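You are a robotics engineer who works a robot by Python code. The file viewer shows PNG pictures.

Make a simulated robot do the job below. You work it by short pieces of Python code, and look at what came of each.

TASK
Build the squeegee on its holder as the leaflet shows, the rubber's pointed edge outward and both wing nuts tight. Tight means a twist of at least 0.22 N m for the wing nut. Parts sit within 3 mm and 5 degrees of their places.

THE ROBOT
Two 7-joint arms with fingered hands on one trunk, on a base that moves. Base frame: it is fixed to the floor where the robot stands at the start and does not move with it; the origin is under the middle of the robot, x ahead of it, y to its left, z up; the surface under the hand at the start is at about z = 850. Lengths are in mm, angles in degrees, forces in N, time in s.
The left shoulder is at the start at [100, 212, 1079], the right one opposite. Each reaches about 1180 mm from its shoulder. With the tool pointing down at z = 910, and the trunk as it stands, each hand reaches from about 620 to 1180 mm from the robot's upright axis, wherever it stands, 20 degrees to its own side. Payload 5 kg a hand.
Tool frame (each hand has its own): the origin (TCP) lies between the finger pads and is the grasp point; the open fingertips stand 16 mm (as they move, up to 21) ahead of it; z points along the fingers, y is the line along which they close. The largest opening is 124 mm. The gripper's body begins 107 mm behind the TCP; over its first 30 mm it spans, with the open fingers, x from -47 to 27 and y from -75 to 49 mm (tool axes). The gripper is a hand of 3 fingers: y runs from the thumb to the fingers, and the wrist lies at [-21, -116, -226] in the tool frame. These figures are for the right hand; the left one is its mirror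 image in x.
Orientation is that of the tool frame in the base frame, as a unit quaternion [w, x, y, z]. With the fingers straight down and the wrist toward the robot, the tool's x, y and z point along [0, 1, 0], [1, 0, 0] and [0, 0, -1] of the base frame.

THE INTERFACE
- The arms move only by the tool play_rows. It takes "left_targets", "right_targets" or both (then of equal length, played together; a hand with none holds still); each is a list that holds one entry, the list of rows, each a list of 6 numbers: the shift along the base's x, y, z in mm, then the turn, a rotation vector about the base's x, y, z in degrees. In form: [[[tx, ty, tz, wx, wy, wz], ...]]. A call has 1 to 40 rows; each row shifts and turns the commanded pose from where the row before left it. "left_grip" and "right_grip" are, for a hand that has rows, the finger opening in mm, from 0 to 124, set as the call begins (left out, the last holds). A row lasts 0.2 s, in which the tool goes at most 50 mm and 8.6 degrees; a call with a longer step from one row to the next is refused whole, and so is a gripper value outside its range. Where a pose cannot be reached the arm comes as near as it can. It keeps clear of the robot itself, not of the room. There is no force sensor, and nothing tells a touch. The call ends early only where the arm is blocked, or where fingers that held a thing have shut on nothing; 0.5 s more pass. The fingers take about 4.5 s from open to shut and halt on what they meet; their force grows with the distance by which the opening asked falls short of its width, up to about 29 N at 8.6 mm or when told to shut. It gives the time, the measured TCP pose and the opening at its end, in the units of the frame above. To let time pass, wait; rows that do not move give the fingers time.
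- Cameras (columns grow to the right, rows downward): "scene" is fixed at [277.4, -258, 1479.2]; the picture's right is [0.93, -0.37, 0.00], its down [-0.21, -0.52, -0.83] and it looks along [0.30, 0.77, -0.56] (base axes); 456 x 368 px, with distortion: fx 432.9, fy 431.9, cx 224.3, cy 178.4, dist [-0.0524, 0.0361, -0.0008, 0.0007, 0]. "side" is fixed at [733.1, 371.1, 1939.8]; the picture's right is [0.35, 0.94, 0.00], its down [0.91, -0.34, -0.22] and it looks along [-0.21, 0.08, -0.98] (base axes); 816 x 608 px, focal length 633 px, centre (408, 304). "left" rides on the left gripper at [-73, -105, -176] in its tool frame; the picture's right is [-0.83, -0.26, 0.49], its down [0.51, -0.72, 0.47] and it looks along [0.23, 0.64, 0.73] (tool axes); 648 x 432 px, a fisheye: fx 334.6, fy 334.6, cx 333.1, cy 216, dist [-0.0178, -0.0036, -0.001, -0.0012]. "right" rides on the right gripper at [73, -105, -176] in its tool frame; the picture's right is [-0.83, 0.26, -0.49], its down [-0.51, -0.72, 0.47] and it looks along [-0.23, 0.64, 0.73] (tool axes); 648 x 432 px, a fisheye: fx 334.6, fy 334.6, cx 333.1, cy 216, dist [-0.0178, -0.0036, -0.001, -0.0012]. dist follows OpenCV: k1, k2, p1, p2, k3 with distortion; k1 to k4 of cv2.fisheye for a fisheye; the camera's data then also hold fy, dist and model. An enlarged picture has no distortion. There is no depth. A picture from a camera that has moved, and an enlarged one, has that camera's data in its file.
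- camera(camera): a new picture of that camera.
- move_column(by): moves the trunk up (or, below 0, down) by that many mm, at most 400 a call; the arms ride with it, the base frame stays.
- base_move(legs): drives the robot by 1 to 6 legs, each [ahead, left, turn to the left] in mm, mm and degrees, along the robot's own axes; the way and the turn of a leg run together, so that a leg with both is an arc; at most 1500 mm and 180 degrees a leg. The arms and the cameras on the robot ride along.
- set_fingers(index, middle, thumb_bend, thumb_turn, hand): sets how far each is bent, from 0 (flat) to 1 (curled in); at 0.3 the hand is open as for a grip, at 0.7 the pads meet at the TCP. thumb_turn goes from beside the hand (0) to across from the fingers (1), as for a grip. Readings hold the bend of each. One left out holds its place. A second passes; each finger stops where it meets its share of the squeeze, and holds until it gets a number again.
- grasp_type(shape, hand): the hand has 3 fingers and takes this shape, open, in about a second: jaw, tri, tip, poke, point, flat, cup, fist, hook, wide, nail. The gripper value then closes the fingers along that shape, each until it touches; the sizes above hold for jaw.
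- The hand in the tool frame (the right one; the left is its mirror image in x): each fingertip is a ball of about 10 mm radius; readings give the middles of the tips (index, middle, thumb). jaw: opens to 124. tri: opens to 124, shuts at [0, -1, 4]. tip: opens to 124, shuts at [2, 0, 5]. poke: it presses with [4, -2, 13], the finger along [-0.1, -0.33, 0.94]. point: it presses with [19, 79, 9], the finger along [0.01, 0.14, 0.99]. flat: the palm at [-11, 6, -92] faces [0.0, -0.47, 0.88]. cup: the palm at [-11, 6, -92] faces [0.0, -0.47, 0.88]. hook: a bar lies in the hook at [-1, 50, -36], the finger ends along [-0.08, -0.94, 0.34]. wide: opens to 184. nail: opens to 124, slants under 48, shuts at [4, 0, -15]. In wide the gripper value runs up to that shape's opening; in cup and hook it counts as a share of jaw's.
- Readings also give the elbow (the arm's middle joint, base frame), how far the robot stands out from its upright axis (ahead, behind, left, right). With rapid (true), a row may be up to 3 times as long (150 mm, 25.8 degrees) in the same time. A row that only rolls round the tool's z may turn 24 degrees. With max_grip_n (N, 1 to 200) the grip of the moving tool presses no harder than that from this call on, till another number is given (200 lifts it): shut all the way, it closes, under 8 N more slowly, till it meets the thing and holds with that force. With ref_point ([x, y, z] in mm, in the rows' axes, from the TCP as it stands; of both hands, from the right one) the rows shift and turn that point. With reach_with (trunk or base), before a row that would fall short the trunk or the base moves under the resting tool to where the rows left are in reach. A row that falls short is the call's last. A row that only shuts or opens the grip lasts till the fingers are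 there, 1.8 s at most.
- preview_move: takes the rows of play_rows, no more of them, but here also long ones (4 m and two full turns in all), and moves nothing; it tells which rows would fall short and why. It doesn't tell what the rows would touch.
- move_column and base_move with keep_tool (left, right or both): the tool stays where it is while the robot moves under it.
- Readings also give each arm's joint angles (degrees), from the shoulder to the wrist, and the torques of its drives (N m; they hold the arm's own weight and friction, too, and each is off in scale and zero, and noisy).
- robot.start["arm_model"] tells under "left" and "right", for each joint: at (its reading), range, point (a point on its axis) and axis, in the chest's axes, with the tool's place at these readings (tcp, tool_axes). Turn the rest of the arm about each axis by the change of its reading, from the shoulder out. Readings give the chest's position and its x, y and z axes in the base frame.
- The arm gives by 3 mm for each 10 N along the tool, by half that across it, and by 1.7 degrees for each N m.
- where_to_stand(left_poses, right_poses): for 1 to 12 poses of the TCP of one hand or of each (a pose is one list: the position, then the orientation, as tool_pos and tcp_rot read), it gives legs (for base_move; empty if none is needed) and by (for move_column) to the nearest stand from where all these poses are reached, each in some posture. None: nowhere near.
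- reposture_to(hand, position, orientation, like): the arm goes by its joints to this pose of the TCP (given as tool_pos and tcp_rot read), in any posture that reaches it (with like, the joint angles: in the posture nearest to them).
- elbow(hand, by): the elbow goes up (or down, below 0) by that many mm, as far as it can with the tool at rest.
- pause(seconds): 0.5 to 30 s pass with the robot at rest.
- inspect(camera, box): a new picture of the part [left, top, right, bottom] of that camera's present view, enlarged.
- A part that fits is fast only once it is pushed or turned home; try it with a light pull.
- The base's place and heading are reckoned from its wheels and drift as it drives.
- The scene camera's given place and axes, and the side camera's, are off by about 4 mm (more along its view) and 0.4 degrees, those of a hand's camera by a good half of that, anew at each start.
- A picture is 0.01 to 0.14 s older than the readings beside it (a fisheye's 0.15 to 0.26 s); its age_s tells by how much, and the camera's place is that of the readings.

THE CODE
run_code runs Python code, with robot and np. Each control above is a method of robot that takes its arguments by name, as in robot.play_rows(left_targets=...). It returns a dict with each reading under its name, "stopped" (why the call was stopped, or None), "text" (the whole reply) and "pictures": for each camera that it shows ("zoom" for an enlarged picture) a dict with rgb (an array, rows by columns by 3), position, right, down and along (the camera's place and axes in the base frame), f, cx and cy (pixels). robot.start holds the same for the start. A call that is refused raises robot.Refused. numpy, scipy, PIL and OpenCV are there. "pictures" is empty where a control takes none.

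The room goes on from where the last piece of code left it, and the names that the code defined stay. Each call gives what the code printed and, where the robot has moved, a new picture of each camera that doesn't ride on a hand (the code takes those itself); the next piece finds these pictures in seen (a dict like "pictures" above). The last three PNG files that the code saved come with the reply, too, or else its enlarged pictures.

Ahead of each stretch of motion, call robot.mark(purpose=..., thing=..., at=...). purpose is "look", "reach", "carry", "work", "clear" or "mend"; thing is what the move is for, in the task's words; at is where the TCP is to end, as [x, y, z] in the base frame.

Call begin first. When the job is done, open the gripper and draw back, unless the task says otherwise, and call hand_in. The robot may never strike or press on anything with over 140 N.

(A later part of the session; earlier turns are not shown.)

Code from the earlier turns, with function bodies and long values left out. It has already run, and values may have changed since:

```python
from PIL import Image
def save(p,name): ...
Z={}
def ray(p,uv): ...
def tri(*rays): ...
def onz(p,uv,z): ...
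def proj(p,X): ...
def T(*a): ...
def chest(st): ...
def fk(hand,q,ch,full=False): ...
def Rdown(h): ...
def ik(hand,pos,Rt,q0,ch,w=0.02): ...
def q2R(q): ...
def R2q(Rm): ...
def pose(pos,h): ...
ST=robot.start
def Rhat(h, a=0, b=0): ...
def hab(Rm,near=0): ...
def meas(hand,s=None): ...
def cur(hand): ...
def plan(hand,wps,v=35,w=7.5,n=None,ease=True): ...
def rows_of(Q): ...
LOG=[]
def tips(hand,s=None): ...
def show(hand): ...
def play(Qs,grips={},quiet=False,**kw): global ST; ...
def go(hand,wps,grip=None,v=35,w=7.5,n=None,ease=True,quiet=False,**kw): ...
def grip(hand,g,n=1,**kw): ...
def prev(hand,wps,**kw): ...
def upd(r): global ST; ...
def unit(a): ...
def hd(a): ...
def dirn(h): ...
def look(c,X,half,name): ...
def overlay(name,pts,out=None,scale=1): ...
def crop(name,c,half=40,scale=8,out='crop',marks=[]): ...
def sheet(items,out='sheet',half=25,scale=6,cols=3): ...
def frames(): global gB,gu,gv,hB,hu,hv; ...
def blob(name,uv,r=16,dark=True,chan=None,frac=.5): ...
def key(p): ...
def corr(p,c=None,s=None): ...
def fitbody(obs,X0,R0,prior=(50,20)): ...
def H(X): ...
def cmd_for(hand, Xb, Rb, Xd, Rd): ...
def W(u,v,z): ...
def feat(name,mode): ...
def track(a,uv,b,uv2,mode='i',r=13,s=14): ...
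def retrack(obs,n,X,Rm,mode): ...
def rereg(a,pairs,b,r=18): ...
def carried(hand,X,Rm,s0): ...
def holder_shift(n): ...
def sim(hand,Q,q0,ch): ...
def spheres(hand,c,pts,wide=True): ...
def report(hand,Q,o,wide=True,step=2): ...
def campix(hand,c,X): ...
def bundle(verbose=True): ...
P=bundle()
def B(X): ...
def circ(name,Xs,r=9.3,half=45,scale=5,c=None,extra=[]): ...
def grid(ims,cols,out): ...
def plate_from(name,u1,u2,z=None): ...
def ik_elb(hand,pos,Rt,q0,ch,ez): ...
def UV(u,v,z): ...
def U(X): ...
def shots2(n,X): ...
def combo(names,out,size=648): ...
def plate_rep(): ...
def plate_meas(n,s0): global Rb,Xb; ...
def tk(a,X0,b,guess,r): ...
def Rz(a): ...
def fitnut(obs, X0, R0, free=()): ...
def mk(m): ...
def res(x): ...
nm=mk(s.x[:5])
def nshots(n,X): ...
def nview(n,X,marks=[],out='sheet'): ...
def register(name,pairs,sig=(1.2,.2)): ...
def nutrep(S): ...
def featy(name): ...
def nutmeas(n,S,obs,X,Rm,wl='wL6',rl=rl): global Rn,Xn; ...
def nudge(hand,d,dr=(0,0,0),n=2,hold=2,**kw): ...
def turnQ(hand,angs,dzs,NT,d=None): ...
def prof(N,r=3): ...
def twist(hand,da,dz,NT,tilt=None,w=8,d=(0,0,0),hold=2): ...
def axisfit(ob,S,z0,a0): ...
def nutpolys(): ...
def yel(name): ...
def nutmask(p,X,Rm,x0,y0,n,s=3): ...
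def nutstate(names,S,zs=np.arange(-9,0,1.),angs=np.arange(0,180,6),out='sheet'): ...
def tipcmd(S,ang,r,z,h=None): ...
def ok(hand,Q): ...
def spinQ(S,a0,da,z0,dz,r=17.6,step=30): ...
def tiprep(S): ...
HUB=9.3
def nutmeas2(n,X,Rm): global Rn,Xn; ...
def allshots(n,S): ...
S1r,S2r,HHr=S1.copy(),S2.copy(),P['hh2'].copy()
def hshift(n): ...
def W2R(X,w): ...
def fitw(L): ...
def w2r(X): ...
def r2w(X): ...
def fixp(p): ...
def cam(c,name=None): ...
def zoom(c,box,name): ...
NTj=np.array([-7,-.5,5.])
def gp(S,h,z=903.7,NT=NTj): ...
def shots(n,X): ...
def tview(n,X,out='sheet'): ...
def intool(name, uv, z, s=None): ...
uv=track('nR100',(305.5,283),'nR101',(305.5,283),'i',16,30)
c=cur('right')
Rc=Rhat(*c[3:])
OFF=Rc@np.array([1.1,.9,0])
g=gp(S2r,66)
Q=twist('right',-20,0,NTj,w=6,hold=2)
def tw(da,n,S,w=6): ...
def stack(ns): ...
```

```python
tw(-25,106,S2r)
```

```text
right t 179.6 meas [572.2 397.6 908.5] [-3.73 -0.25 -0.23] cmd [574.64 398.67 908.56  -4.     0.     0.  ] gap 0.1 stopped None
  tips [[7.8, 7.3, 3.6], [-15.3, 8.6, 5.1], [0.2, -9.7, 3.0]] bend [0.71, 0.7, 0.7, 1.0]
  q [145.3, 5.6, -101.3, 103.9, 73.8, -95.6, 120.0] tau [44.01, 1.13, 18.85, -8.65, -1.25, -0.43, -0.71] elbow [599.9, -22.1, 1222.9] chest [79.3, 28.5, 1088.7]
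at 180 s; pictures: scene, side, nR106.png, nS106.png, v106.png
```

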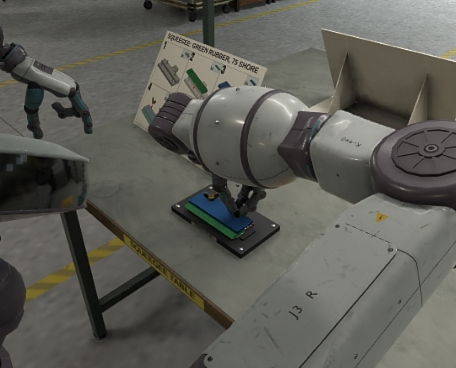

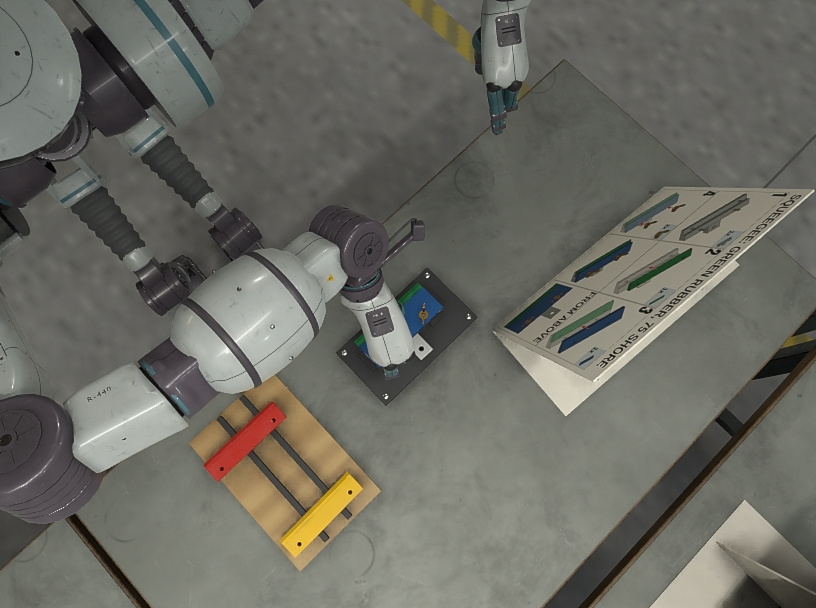

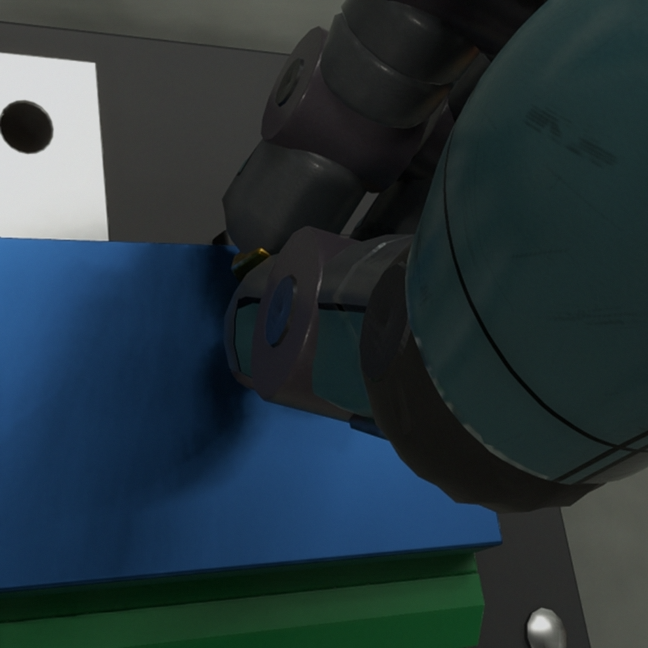

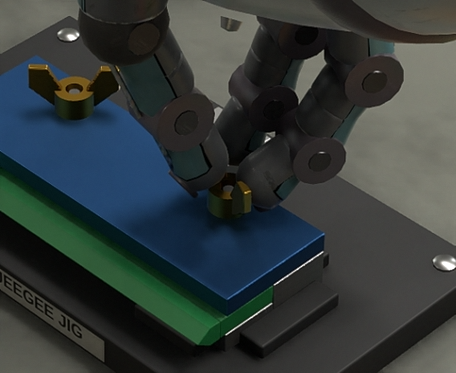

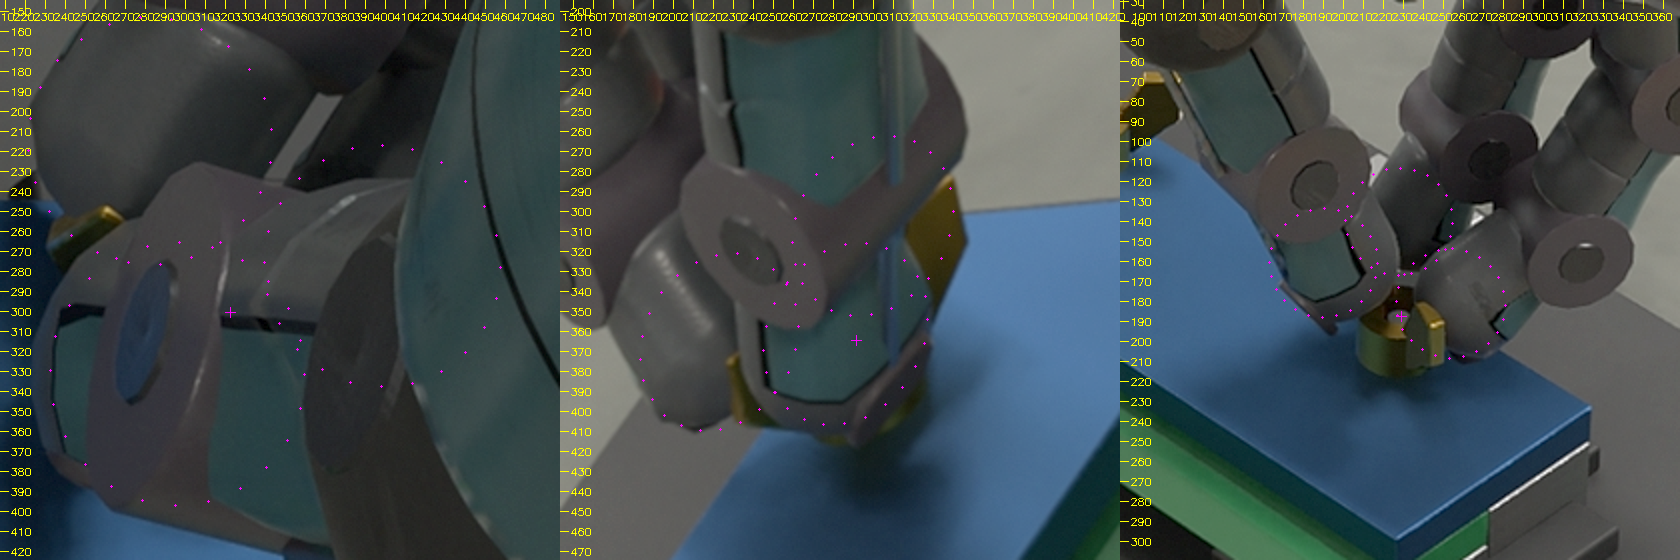

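```python
def taus(n=12):
    a=np.array([robot.camera(camera='scene').get('right_joint torques',[np.nan]*7) for i in range(n)]);print(a.mean(0),a.std(0));return a
taus(4)
tw(-20,107,S2r)
```

```text
[nan nan nan nan nan nan nan] [nan nan nan nan nan nan nan]
right t 181.6 meas [574.8 398.  909.3] [-23.76   0.16  -0.03] cmd [576.96 397.91 908.51 -24.     0.     0.  ] gap 0.1 stopped None
  tips [[7.9, 6.3, 3.7], [-13.9, 9.6, 6.0], [0.2, -9.7, 3.0]] bend [0.71, 0.7, 0.7, 1.0]
  q [144.4, 1.5, -100.9, 97.2, 81.0, -104.8, 134.9] tau [46.52, 3.22, 18.86, -9.72, -2.02, -0.45, -0.65] elbow [591.1, 8.0, 1216.8] chest [79.3, 28.1, 1089.0]
at 182 s; pictures: scene, side, nR107.png, nS107.png, v107.png
```

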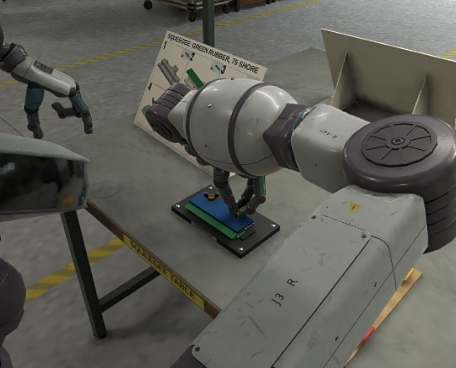

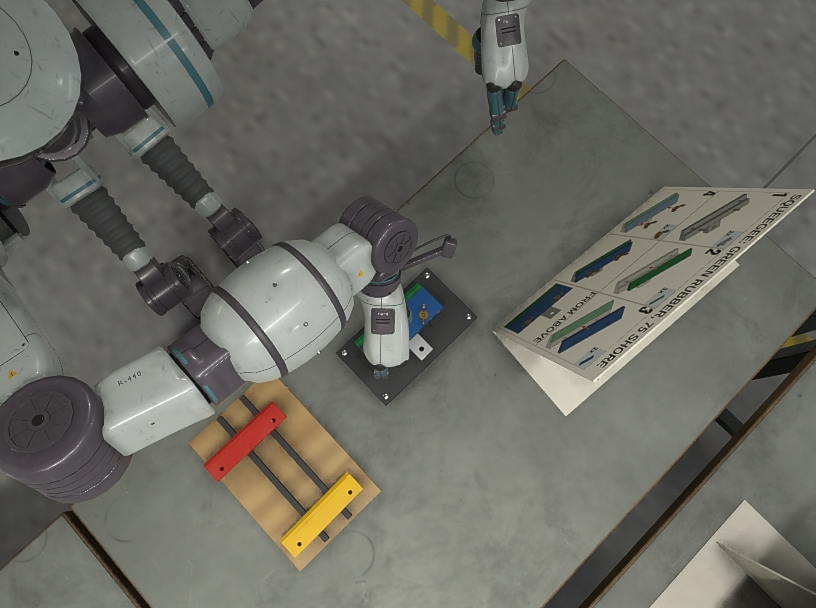

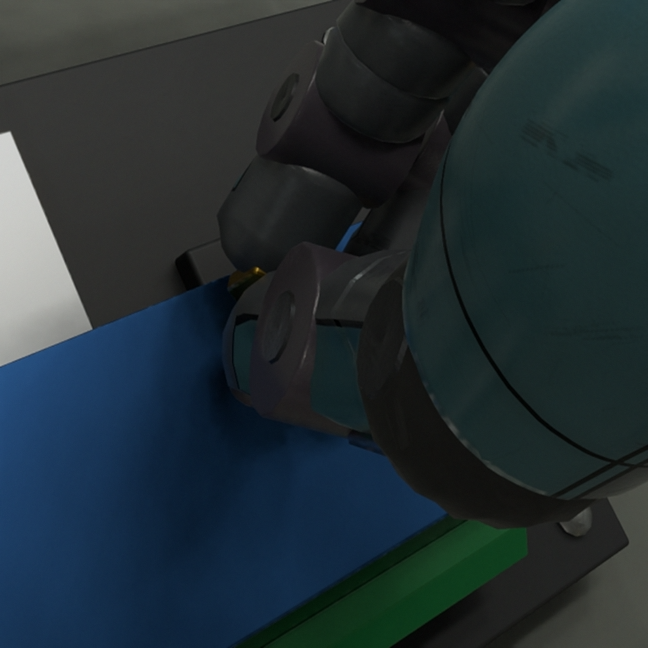

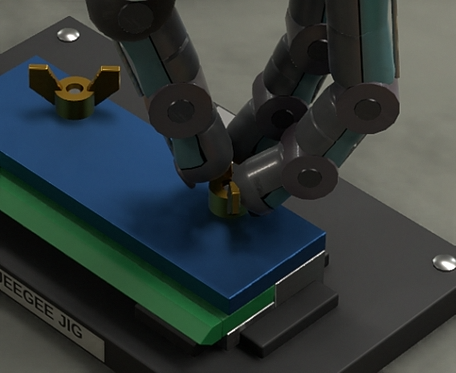

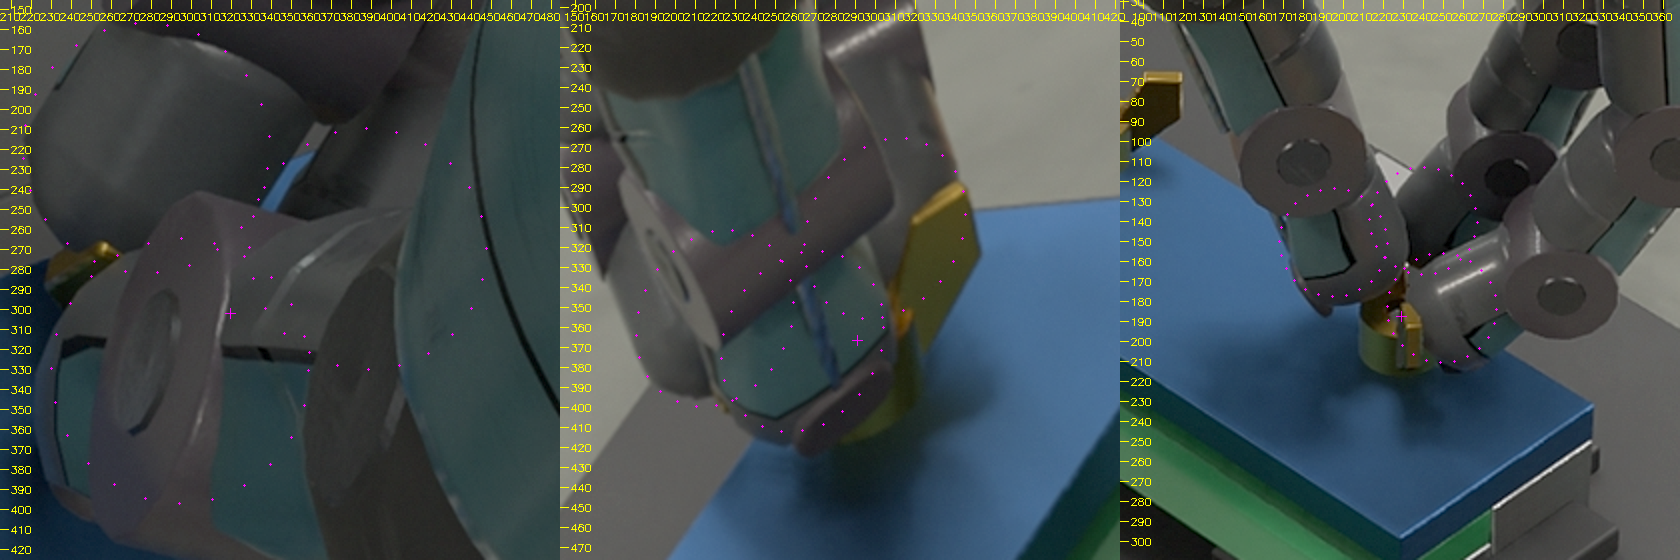

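```python
tw(-15,108,S2r,w=5)
```

```text
right t 183.3 meas [576.2 396.7 909.2] [-38.66   0.05   0.15] cmd [578.45 396.85 908.46 -39.     0.     0.  ] gap 0.1 stopped None
  tips [[8.8, 6.0, 4.5], [-16.6, 8.2, 4.6], [0.2, -9.7, 3.0]] bend [0.71, 0.7, 0.7, 1.0]
  q [146.1, -1.7, -103.8, 91.9, 89.5, -107.1, 146.5] tau [45.02, 3.86, 17.17, -9.31, -0.72, -1.5, -0.65] elbow [574.8, 32.1, 1230.4] chest [79.9, 29.3, 1090.7]
at 183 s; pictures: scene, side, nR108.png, nS108.png, v108.png
```

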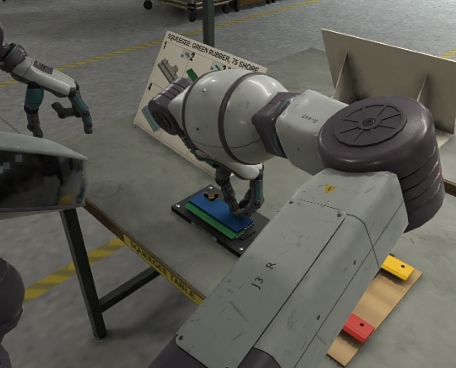

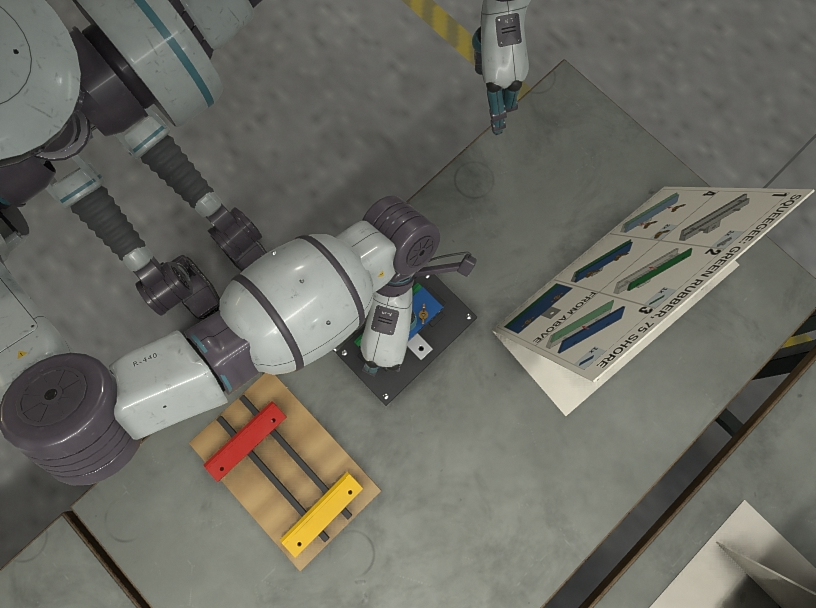

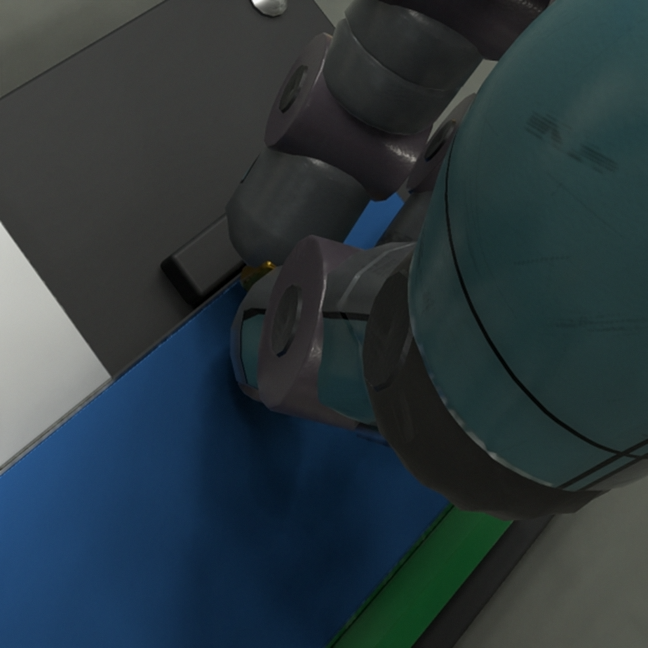

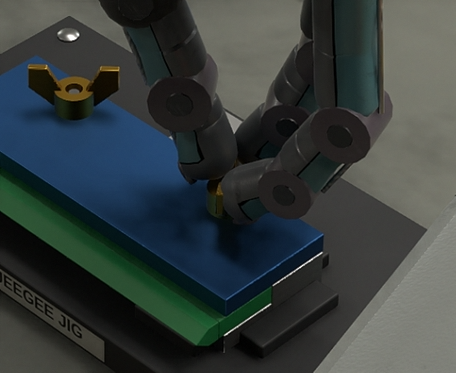

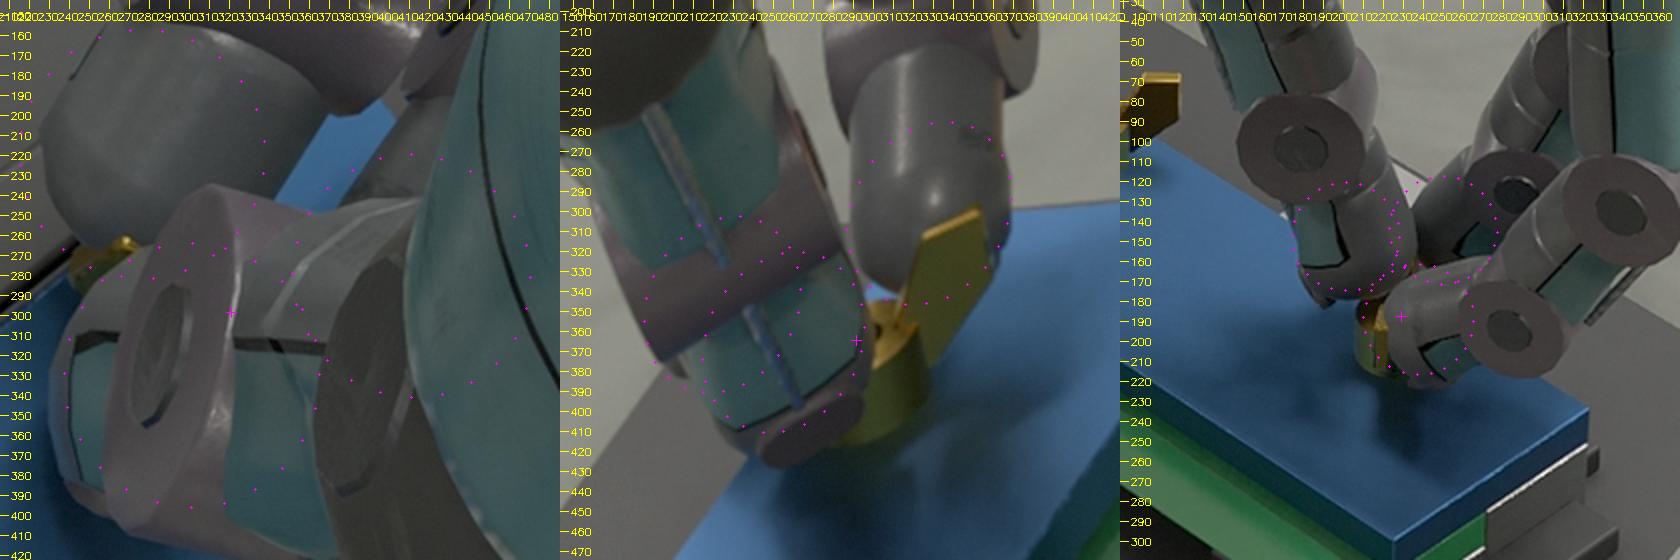

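```python
grid([crop('nS%d'%n,(265,290),70,3,None) for n in(100,106,107,108)]+[crop('nL%d'%n,(320,340),70,3,None) for n in(101,106,107,108)],4,'sheet')
print(robot.start['arm_model']['right'])
```

```text
{'at': [126.01, 12.99, -59.49, 104.61, 56.29, -115.17, 73.79], 'range': [[-66.0, 170.0], [-23.0, 147.0], [-147.0, 147.0], [2.0, 144.0], [-164.0, 164.0], [-115.0, 115.0], [-172.0, 172.0]], 'point': [[20.0, -127.9, 0.0], [20.0, -211.7, 0.0], [133.1, -244.0, 82.2], [392.0, -289.1, 292.9], [370.6, -166.5, 368.9], [269.7, 94.5, 477.9], [322.4, 94.5, 462.3]], 'axis': [[0.0, -1.0, 0.0], [0.5879, 0.0, -0.8089], [0.7882, -0.2247, 0.5729], [-0.5988, -0.4946, 0.6299], [-0.336, 0.8691, 0.363], [0.2724, -0.2793, 0.9208], [0.9589, 0.0, -0.2837]], 'slides': [False, False, False, False, False, False, False], 'tcp': [496.9, 115.8, 365.5], 'tool_axes': [[0.0001, 1.0, 0.0001], [0.8037, -0.0001, 0.5951], [0.5951, 0.0, -0.8037]]}
at 183 s; pictures: sheet.png
```

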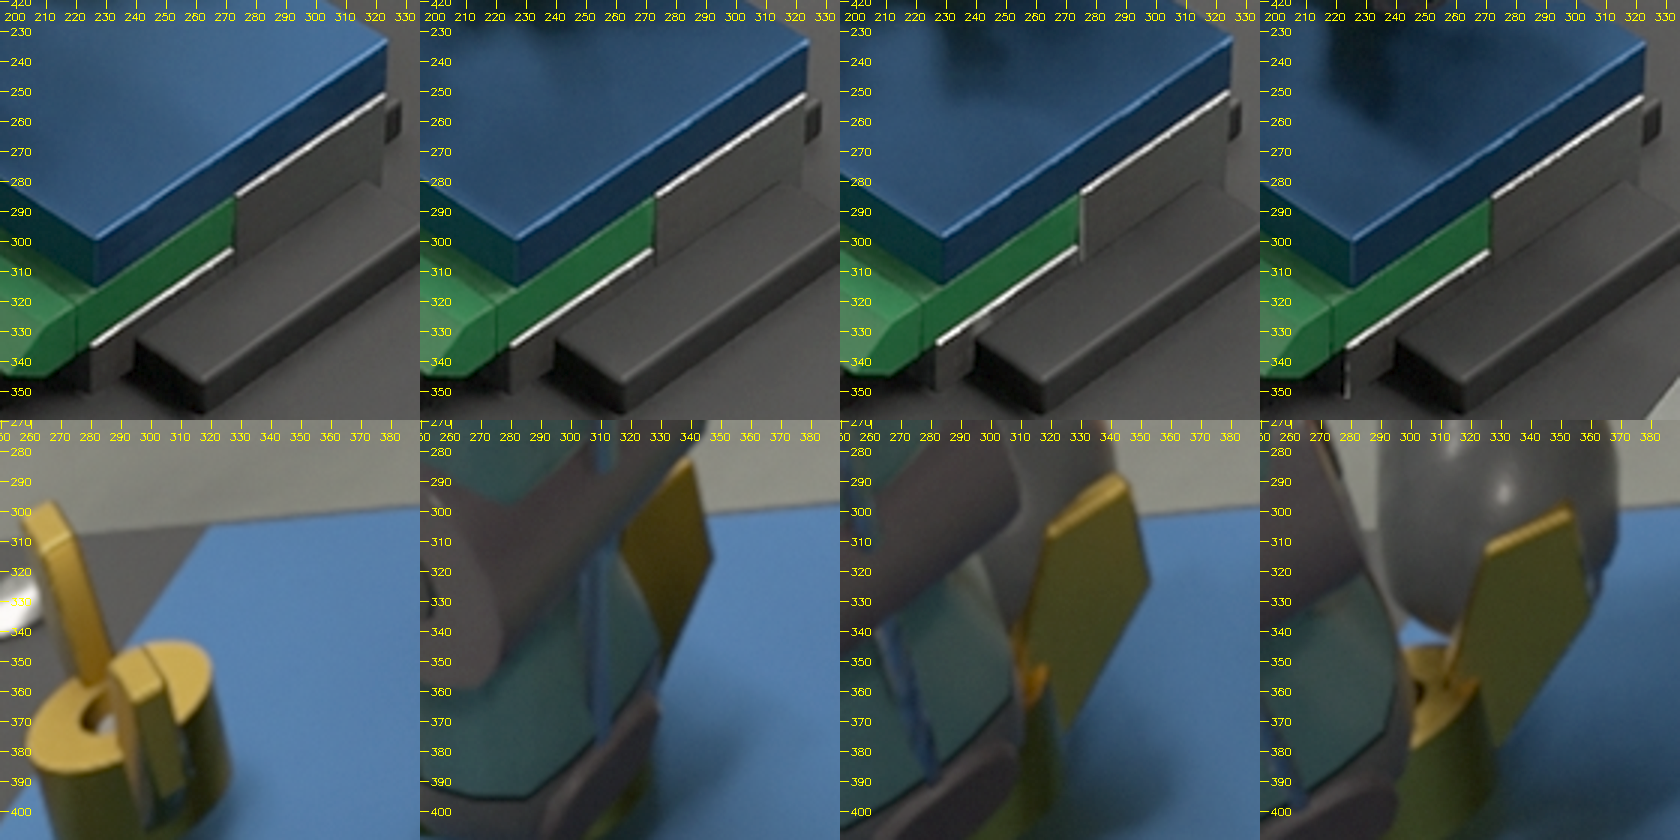

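```python
def wpt(name,S,a,k='bo'):return proj(corr(Z[name]),S+[0,0,HUB-7.6]+Rz(a)@np.array(nm[k]))[0]
off2=np.array([262.5,298.5])-wpt('nL101',S2r,159.5);print(off2,np.array([268.5,311])-wpt('nL101',S2r,159.5,'bi'),np.array([298.5,360])-wpt('nL101',S2r,159.5,'ao'))
def wang(name,S,uv,off,h,k='bo'):
    A=np.arange(h+90-20,h+90+50,.25);e=[np.linalg.norm(wpt(name,S,a,k)+off-uv) for a in A];i=np.argmin(e);print(name,'wing',A[i],'err %.1f'%e[i],'lead',A[i]-90-h-.7)
for n,uv,h in((106,(338,283),-4),(107,(342.5,289),-24),(108,(351.5,298.5),-39)):wang('nL%d'%n,S2r,uv,off2,h)
```

```text
[-0.7   4.39] [-1.73  5.54] [-2.09  5.55]
nL106 wing 87.5 err 1.0 lead 0.8
nL107 wing 77.5 err 1.8 lead 10.8
nL108 wing 54.5 err 0.5 lead 2.8
at 183 s; pictures: none, as the robot has not moved
```

```python
print(robot.preview_move(right_targets=[rows_of(twist('right',-50,0,NTj,w=5,hold=0))])['text'])
tw(-20,109,S2r,w=5)
```

```text
every row is in reach
right fingertips at the last pose, as now bent (base frame): [[588.0, 386.0, 905.0], [562.0, 383.0, 904.0], [579.0, 402.0, 906.0]]
right t 185.3 meas [579.  393.9 910.3] [-58.31  -0.05  -0.25] cmd [579.92 394.9  908.41 -59.     0.     0.  ] gap 0.1 stopped None
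  tips [[8.5, 4.7, 4.0], [-17.8, 9.9, 5.3], [-0.2, -11.3, 2.7]] bend [0.71, 0.7, 0.69, 1.0]
  q [142.2, -3.7, -100.8, 84.2, 95.8, -115.6, 161.1] tau [46.08, 5.08, 16.46, -8.68, -0.9, -1.39, -0.47] elbow [574.8, 51.7, 1195.3] chest [78.6, 27.6, 1089.2]
at 185 s; pictures: scene, side, nR109.png, nS109.png, v109.png
```

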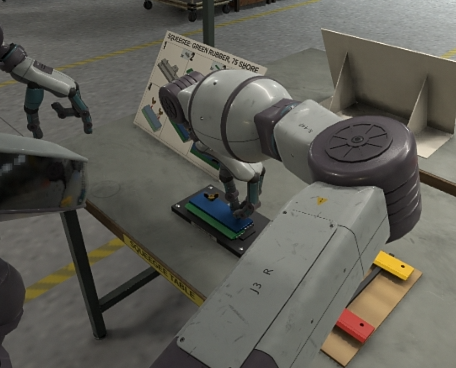

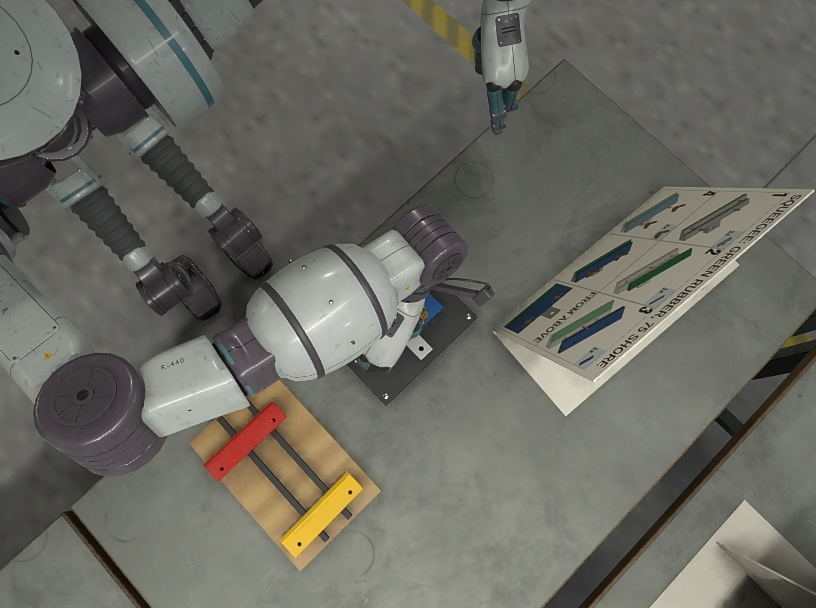

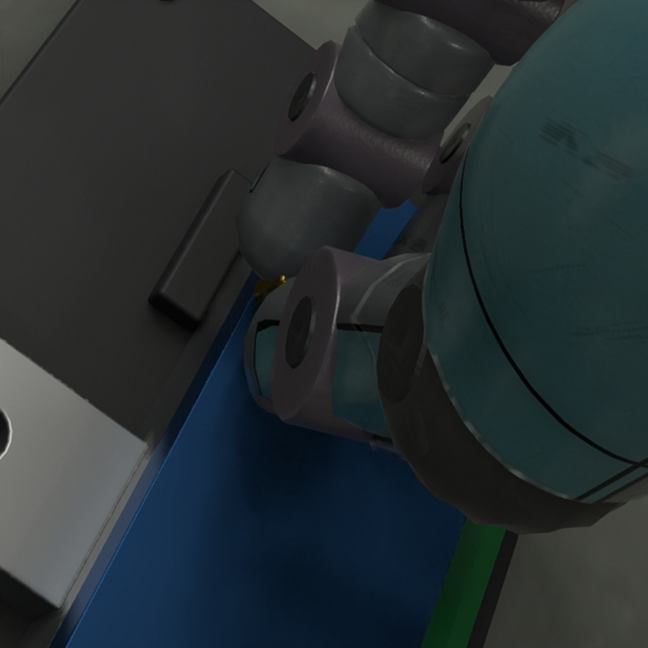

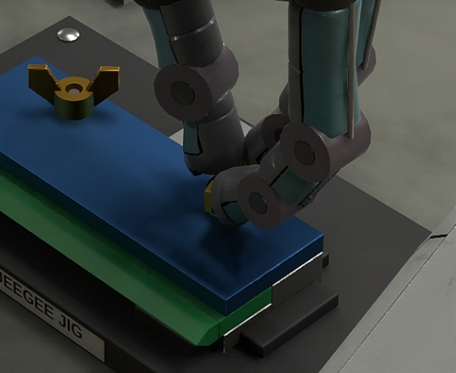

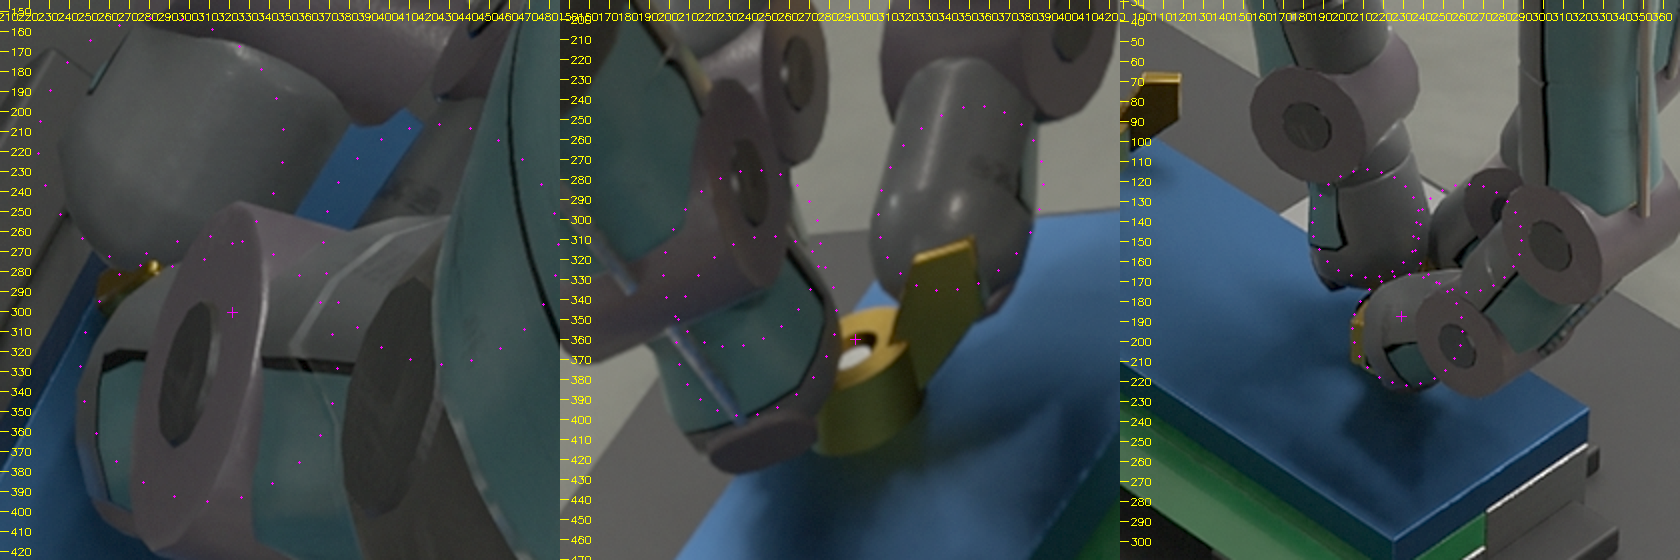

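```python
tw(-12,110,S2r,w=4)
grid([crop('nL%d'%n,(320,350),80,3,None) for n in(108,109,110)],3,'sheet')
```

```text
right t 186.9 meas [578.9 393.7 908. ] [-70.19  -0.07  -0.25] cmd [580.44 393.53 908.38 -71.     0.     0.  ] gap 0.1 stopped None
  tips [[8.5, 3.4, 2.9], [-18.9, 11.3, 5.1], [-1.5, -10.8, 2.4]] bend [0.71, 0.69, 0.69, 1.0]
  q [143.6, -5.4, -103.5, 79.7, 103.8, -115.5, 170.0] tau [45.93, 3.44, 15.24, -8.17, 0.14, -1.23, -0.62] elbow [567.3, 62.6, 1207.4] chest [79.1, 27.5, 1089.3]
at 187 s; pictures: scene, side, nS110.png, v110.png, sheet.png
```

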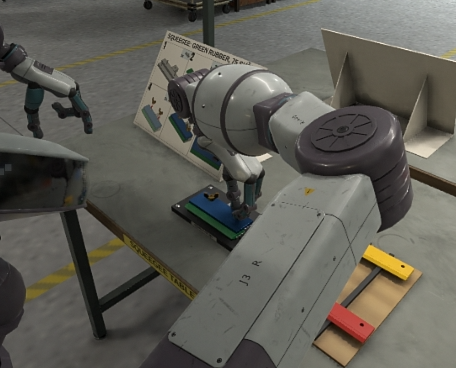

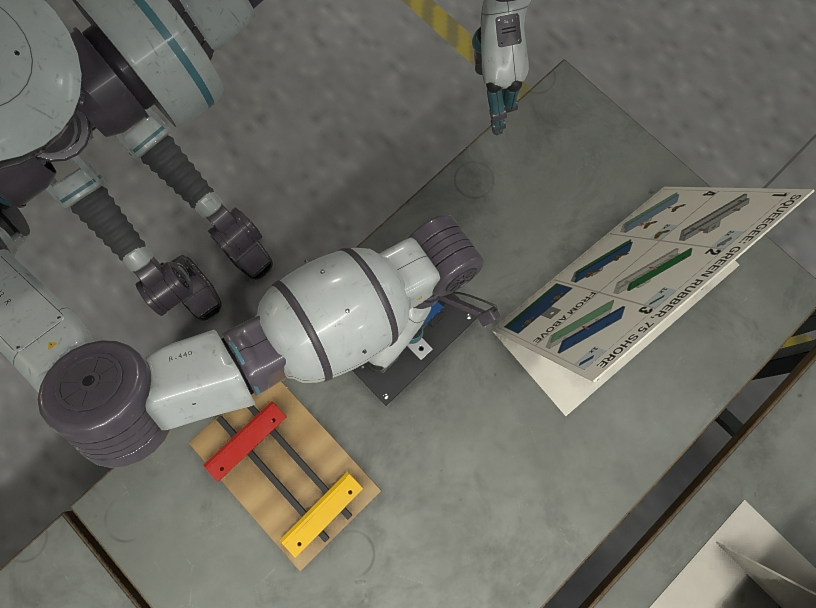

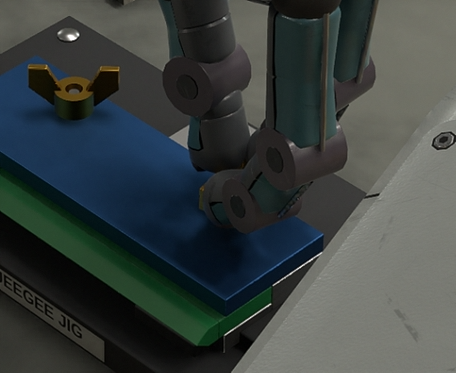

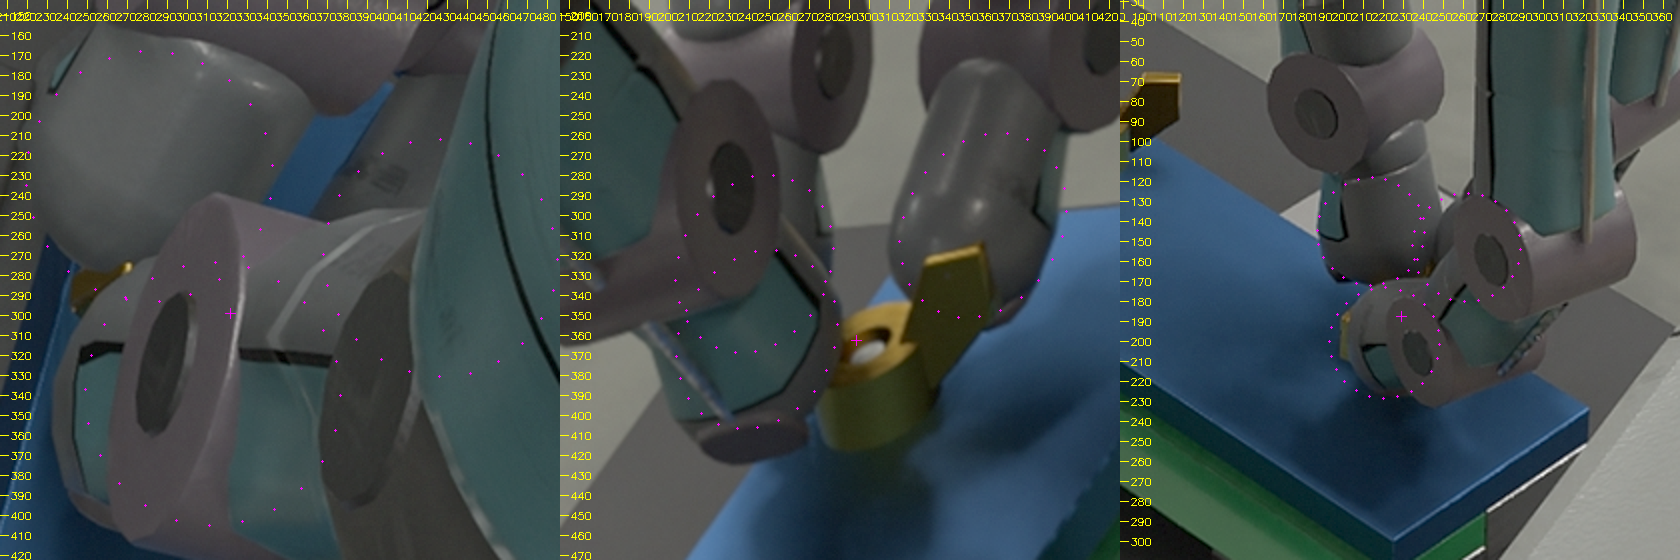

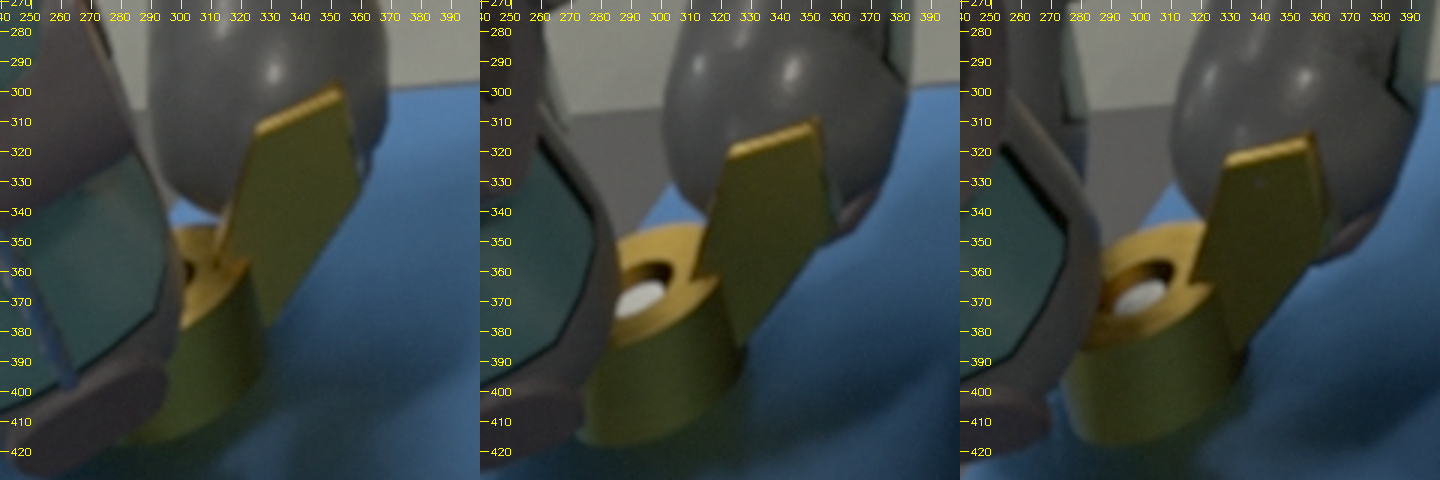

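```python
def wang2(name,S,uv,uvS,h,k='bo'):wang(name,S,uv,np.array(uvS)-proj(corr(Z[name]),S)[0]+[0,1.],h,k)
wang2('nL109',S2r,(351.5,310),(293,369),-59);wang2('nL110',S2r,(356,314.5),(299.5,368),-71)
for l in LOG[-14:]:print(l['time'],l['right_joint torques'],l['right_fingertips'],np.round(hab(q2R(l['right_tcp_rot']),0),2))
a=np.array([l['right_joint torques'][6] for l in LOG if 'right_joint torques' in l]);print(np.round(a[-120:],2))
```

```text
nL109 wing 40.0 err 0.6 lead 8.3
nL110 wing 33.5 err 0.9 lead 13.8
161.4 [42.09, -1.3, 21.49, -6.43, -0.06, 1.5, -0.86] [[9.5, 89.2, -8.9], [-16.4, 91.0, -7.4], [-1.3, -92.0, -9.2]] [59.87 -0.14 -0.08]
163.3 [42.95, -3.44, 19.43, -6.47, -0.32, 1.28, -0.77] [[9.5, 89.2, -8.9], [-16.4, 91.0, -7.4], [-1.3, -92.0, -9.2]] [59.87 -0.14 -0.08]
164.9 [42.06, -3.65, 20.47, -6.71, -0.05, 1.61, -0.8] [[9.5, 89.2, -8.9], [-16.4, 91.0, -7.4], [-1.3, -92.0, -9.2]] [79.45 -0.11  0.01]
169.6 [43.35, -0.6, 19.51, -7.9, -0.53, 1.23, -1.02] [[7.5, 23.3, 4.9], [-15.8, 25.4, 5.1], [-0.8, -25.8, 3.5]] [66.35  0.22 -0.05]
170.1 [43.37, -0.65, 19.11, -7.43, -0.55, 1.16, -0.77] [[7.5, 23.3, 4.9], [-15.8, 25.4, 5.1], [-0.8, -25.8, 3.5]] [66.35  0.22 -0.05]
171.8 [42.72, -1.39, 19.37, -6.43, -0.53, 0.85, -0.93] [[8.2, 17.1, 4.9], [-16.1, 17.6, 5.1], [-0.1, -19.7, 3.8]] [66.35  0.34 -0.07]
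173.6 [42.73, -1.23, 19.58, -6.05, -0.32, 0.97, -0.86] [[7.8, 7.3, 3.6], [-15.3, 8.0, 4.6], [-0.3, -9.6, 3.3]] [66.1  0.   0. ]
175.8 [42.64, 0.13, 18.18, -6.16, -0.84, 0.39, -0.93] [[7.8, 7.3, 3.6], [-15.3, 8.0, 4.6], [-0.3, -9.6, 3.3]] [46.06 -0.04 -0.11]
177.7 [44.06, 0.62, 18.18, -8.65, -0.97, 0.3, -0.79] [[7.8, 7.3, 3.6], [-15.3, 8.6, 5.1], [0.8, -10.1, 2.9]] [21.19 -0.01 -0.41]
179.6 [44.01, 1.13, 18.85, -8.65, -1.25, -0.43, -0.71] [[7.8, 7.3, 3.6], [-15.3, 8.6, 5.1], [0.2, -9.7, 3.0]] [-3.73 -0.25 -0.23]
181.6 [46.52, 3.22, 18.86, -9.72, -2.02, -0.45, -0.65] [[7.9, 6.3, 3.7], [-13.9, 9.6, 6.0], [0.2, -9.7, 3.0]] [-23.76   0.16  -0.03]
183.3 [45.02, 3.86, 17.17, -9.31, -0.72, -1.5, -0.65] [[8.8, 6.0, 4.5], [-16.6, 8.2, 4.6], [0.2, -9.7, 3.0]] [-38.66   0.05   0.15]
185.3 [46.08, 5.08, 16.46, -8.68, -0.9, -1.39, -0.47] [[8.5, 4.7, 4.0], [-17.8, 9.9, 5.3], [-0.2, -11.3, 2.7]] [-58.31  -0.05  -0.25]
186.9 [45.93, 3.44, 15.24, -8.17, 0.14, -1.23, -0.62] [[8.5, 3.4, 2.9], [-18.9, 11.3, 5.1], [-1.5, -10.8, 2.4]] [-70.19  -0.07  -0.25]
[-0.79 -0.84 -0.84 -0.79 -0.83 -0.85 -0.79 -0.86 -0.87 -0.87 -0.93 -0.88
 -0.75 -1.   -0.86 -0.81 -0.75 -0.87 -0.67 -1.02 -0.82 -0.64 -0.78 -0.87
 -0.72 -0.85 -0.75 -0.93 -0.93 -0.91 -0.92 -0.83 -1.02 -0.89 -0.86 -0.79
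 -1.04 -0.76 -1.01 -0.86 -0.93 -0.88 -0.82 -0.75 -0.86 -0.89 -0.73 -0.73
 -0.81 -0.82 -1.01 -0.76 -0.71 -0.82 -0.76 -0.88 -0.74 -0.86 -0.76 -0.73
 -0.75 -0.87 -0.86 -0.77 -0.8  -1.02 -0.77 -0.93 -0.86 -0.93 -0.79 -0.71
 -0.65 -0.65 -0.47 -0.62]
at 187 s; pictures: none, as the robot has not moved
```

```python
def taus(n=10):
    a=np.array([upd(robot.pause(seconds=0.5))['right_joint torques'] for i in range(n)]);print('mean',np.round(a.mean(0),3),'sd',np.round(a.std(0),3));return a
tA=taus(8);show('right')
shots(111,S2r);cam('right','RA');
grid([crop('nL%d'%n,(320,350),80,3,None) for n in(110,111)],2,'sheet')
print(robot.preview_move(right_targets=[rows_of(twist('right',-12,0,NTj,w=4,hold=0))])['text'])
```

```text
mean [45.94  3.27 15.85 -8.61 -0.54 -0.8  -0.46] sd [0.88 1.47 0.56 1.85 1.22 0.42 0.18]
right t 191.1 meas [579.1 394.2 909.1] [-70.08  -0.11  -0.02] cmd [580.44 393.53 908.38 -71.     0.     0.  ] gap 0.0 stopped None
  tips [[8.2, 4.9, 4.0], [-18.6, 10.2, 5.2], [-0.8, -11.1, 3.2]] bend [0.71, 0.7, 0.7, 1.0]
  q [143.6, -5.3, -103.5, 79.8, 103.7, -115.4, 170.2] tau [45.05, 2.09, 16.71, -8.59, 0.43, -1.05, -0.76] elbow [568.1, 60.2, 1207.0] chest [79.4, 28.4, 1089.4]
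every row is in reach
right fingertips at the last pose, as now bent (base frame): [[588.0, 388.0, 905.0], [561.0, 380.0, 904.0], [577.0, 403.0, 906.0]]
at 191 s; pictures: scene, side, nS111.png, RA.png, sheet.png
```

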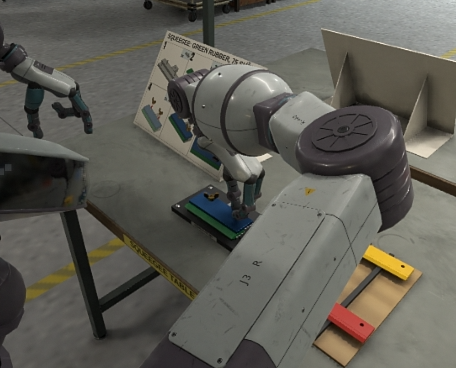

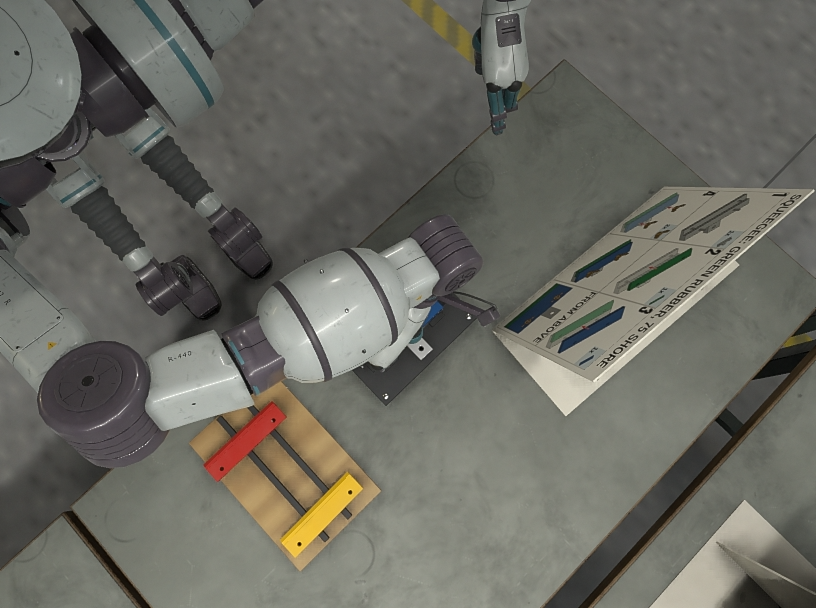

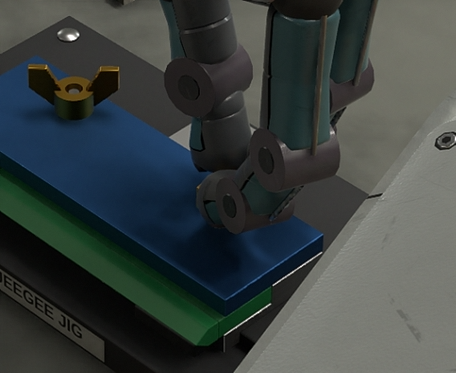

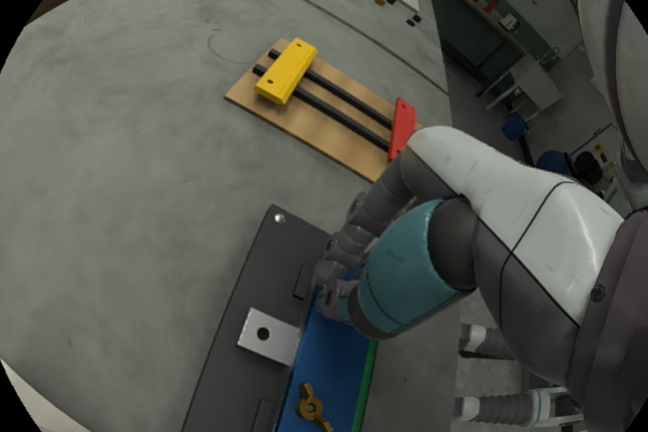

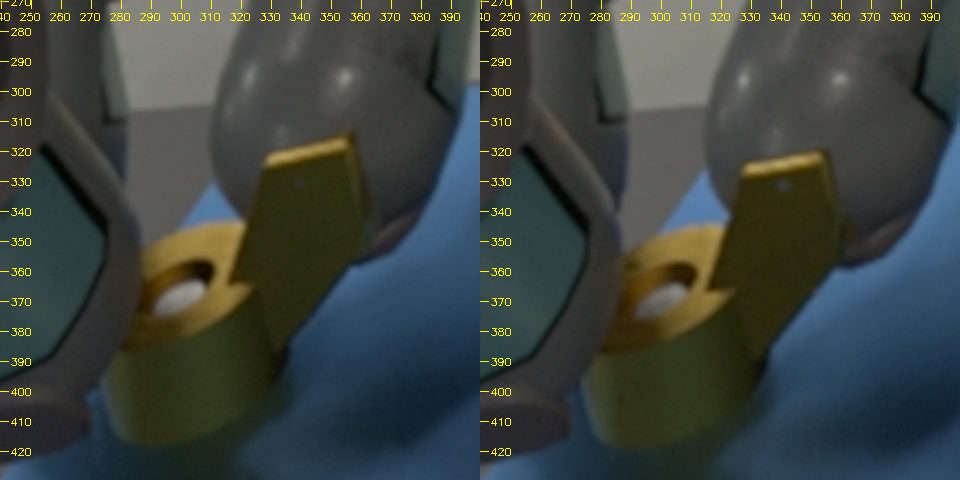

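```python
print(tA)
Q=twist('right',-10,0,NTj,w=3,hold=3)
o=sim('right',Q,ST['right_joint angles'],chest(ST));report('right',Q,o,False,3)
ok('right',Q);play({'right':Q});shots(112,S2r);tview(112,S2r,'v112')
grid([crop('nL%d'%n,(320,350),80,3,None) for n in(110,111,112)],3,'sheet')
```

```text
[[ 46.14   2.56  16.25  -7.66  -0.02  -1.1   -0.4 ]
 [ 45.81   2.17  15.84  -6.36   0.42  -1.09  -0.56]
 [ 44.73   1.47  15.1   -7.17   0.2   -1.29  -0.46]
 [ 47.27   5.72  16.28 -12.54  -2.78  -0.09  -0.34]
 [ 47.29   4.51  15.93 -10.43  -2.37  -0.16  -0.1 ]
 [ 45.41   4.99  14.94  -8.14  -0.57  -0.69  -0.47]
 [ 45.82   2.63  15.71  -7.96   0.34  -0.91  -0.55]
 [ 45.05   2.09  16.71  -8.59   0.43  -1.05  -0.76]]
0 [580. 394. 908. -71.] q [ 144.   -5. -104.   79.  104. -115.  170.] e 0.0 elb [ 567.   62. 1210.] leaf 104 8
3 [581. 393. 908. -76.] q [ 149.   -8. -111.   78.  114. -110.  172.] e 0.0 elb [ 546.   72. 1247.] leaf 101 8
6 [581. 392. 908. -81.] q [ 155.  -11. -120.   76.  124. -104.  172.] e 0.0 elb [ 518.   87. 1283.] leaf 100 8
9 [581. 392. 908. -81.] q [ 155.  -11. -120.   76.  124. -104.  172.] e 0.0 elb [ 518.   87. 1283.] leaf 100 8
right t 192.9 meas [576.3 392.7 909.6] [-80.24   0.     0.  ] cmd [580.65 392.32 908.38 -81.     0.     0.  ] gap 0.8 stopped None
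  tips [[7.2, 5.2, 2.4], [-13.9, 10.9, 4.9], [-0.1, -10.7, 2.9]] bend [0.71, 0.69, 0.69, 1.0]
  q [154.6, -10.6, -118.9, 76.4, 122.7, -104.4, 172.1] tau [45.86, 8.47, 11.86, -14.38, -0.93, -1.52, -0.29] elbow [518.7, 88.3, 1284.7] chest [79.2, 28.5, 1089.5]
at 193 s; pictures: scene, side, nS112.png, v112.png, sheet.png
```

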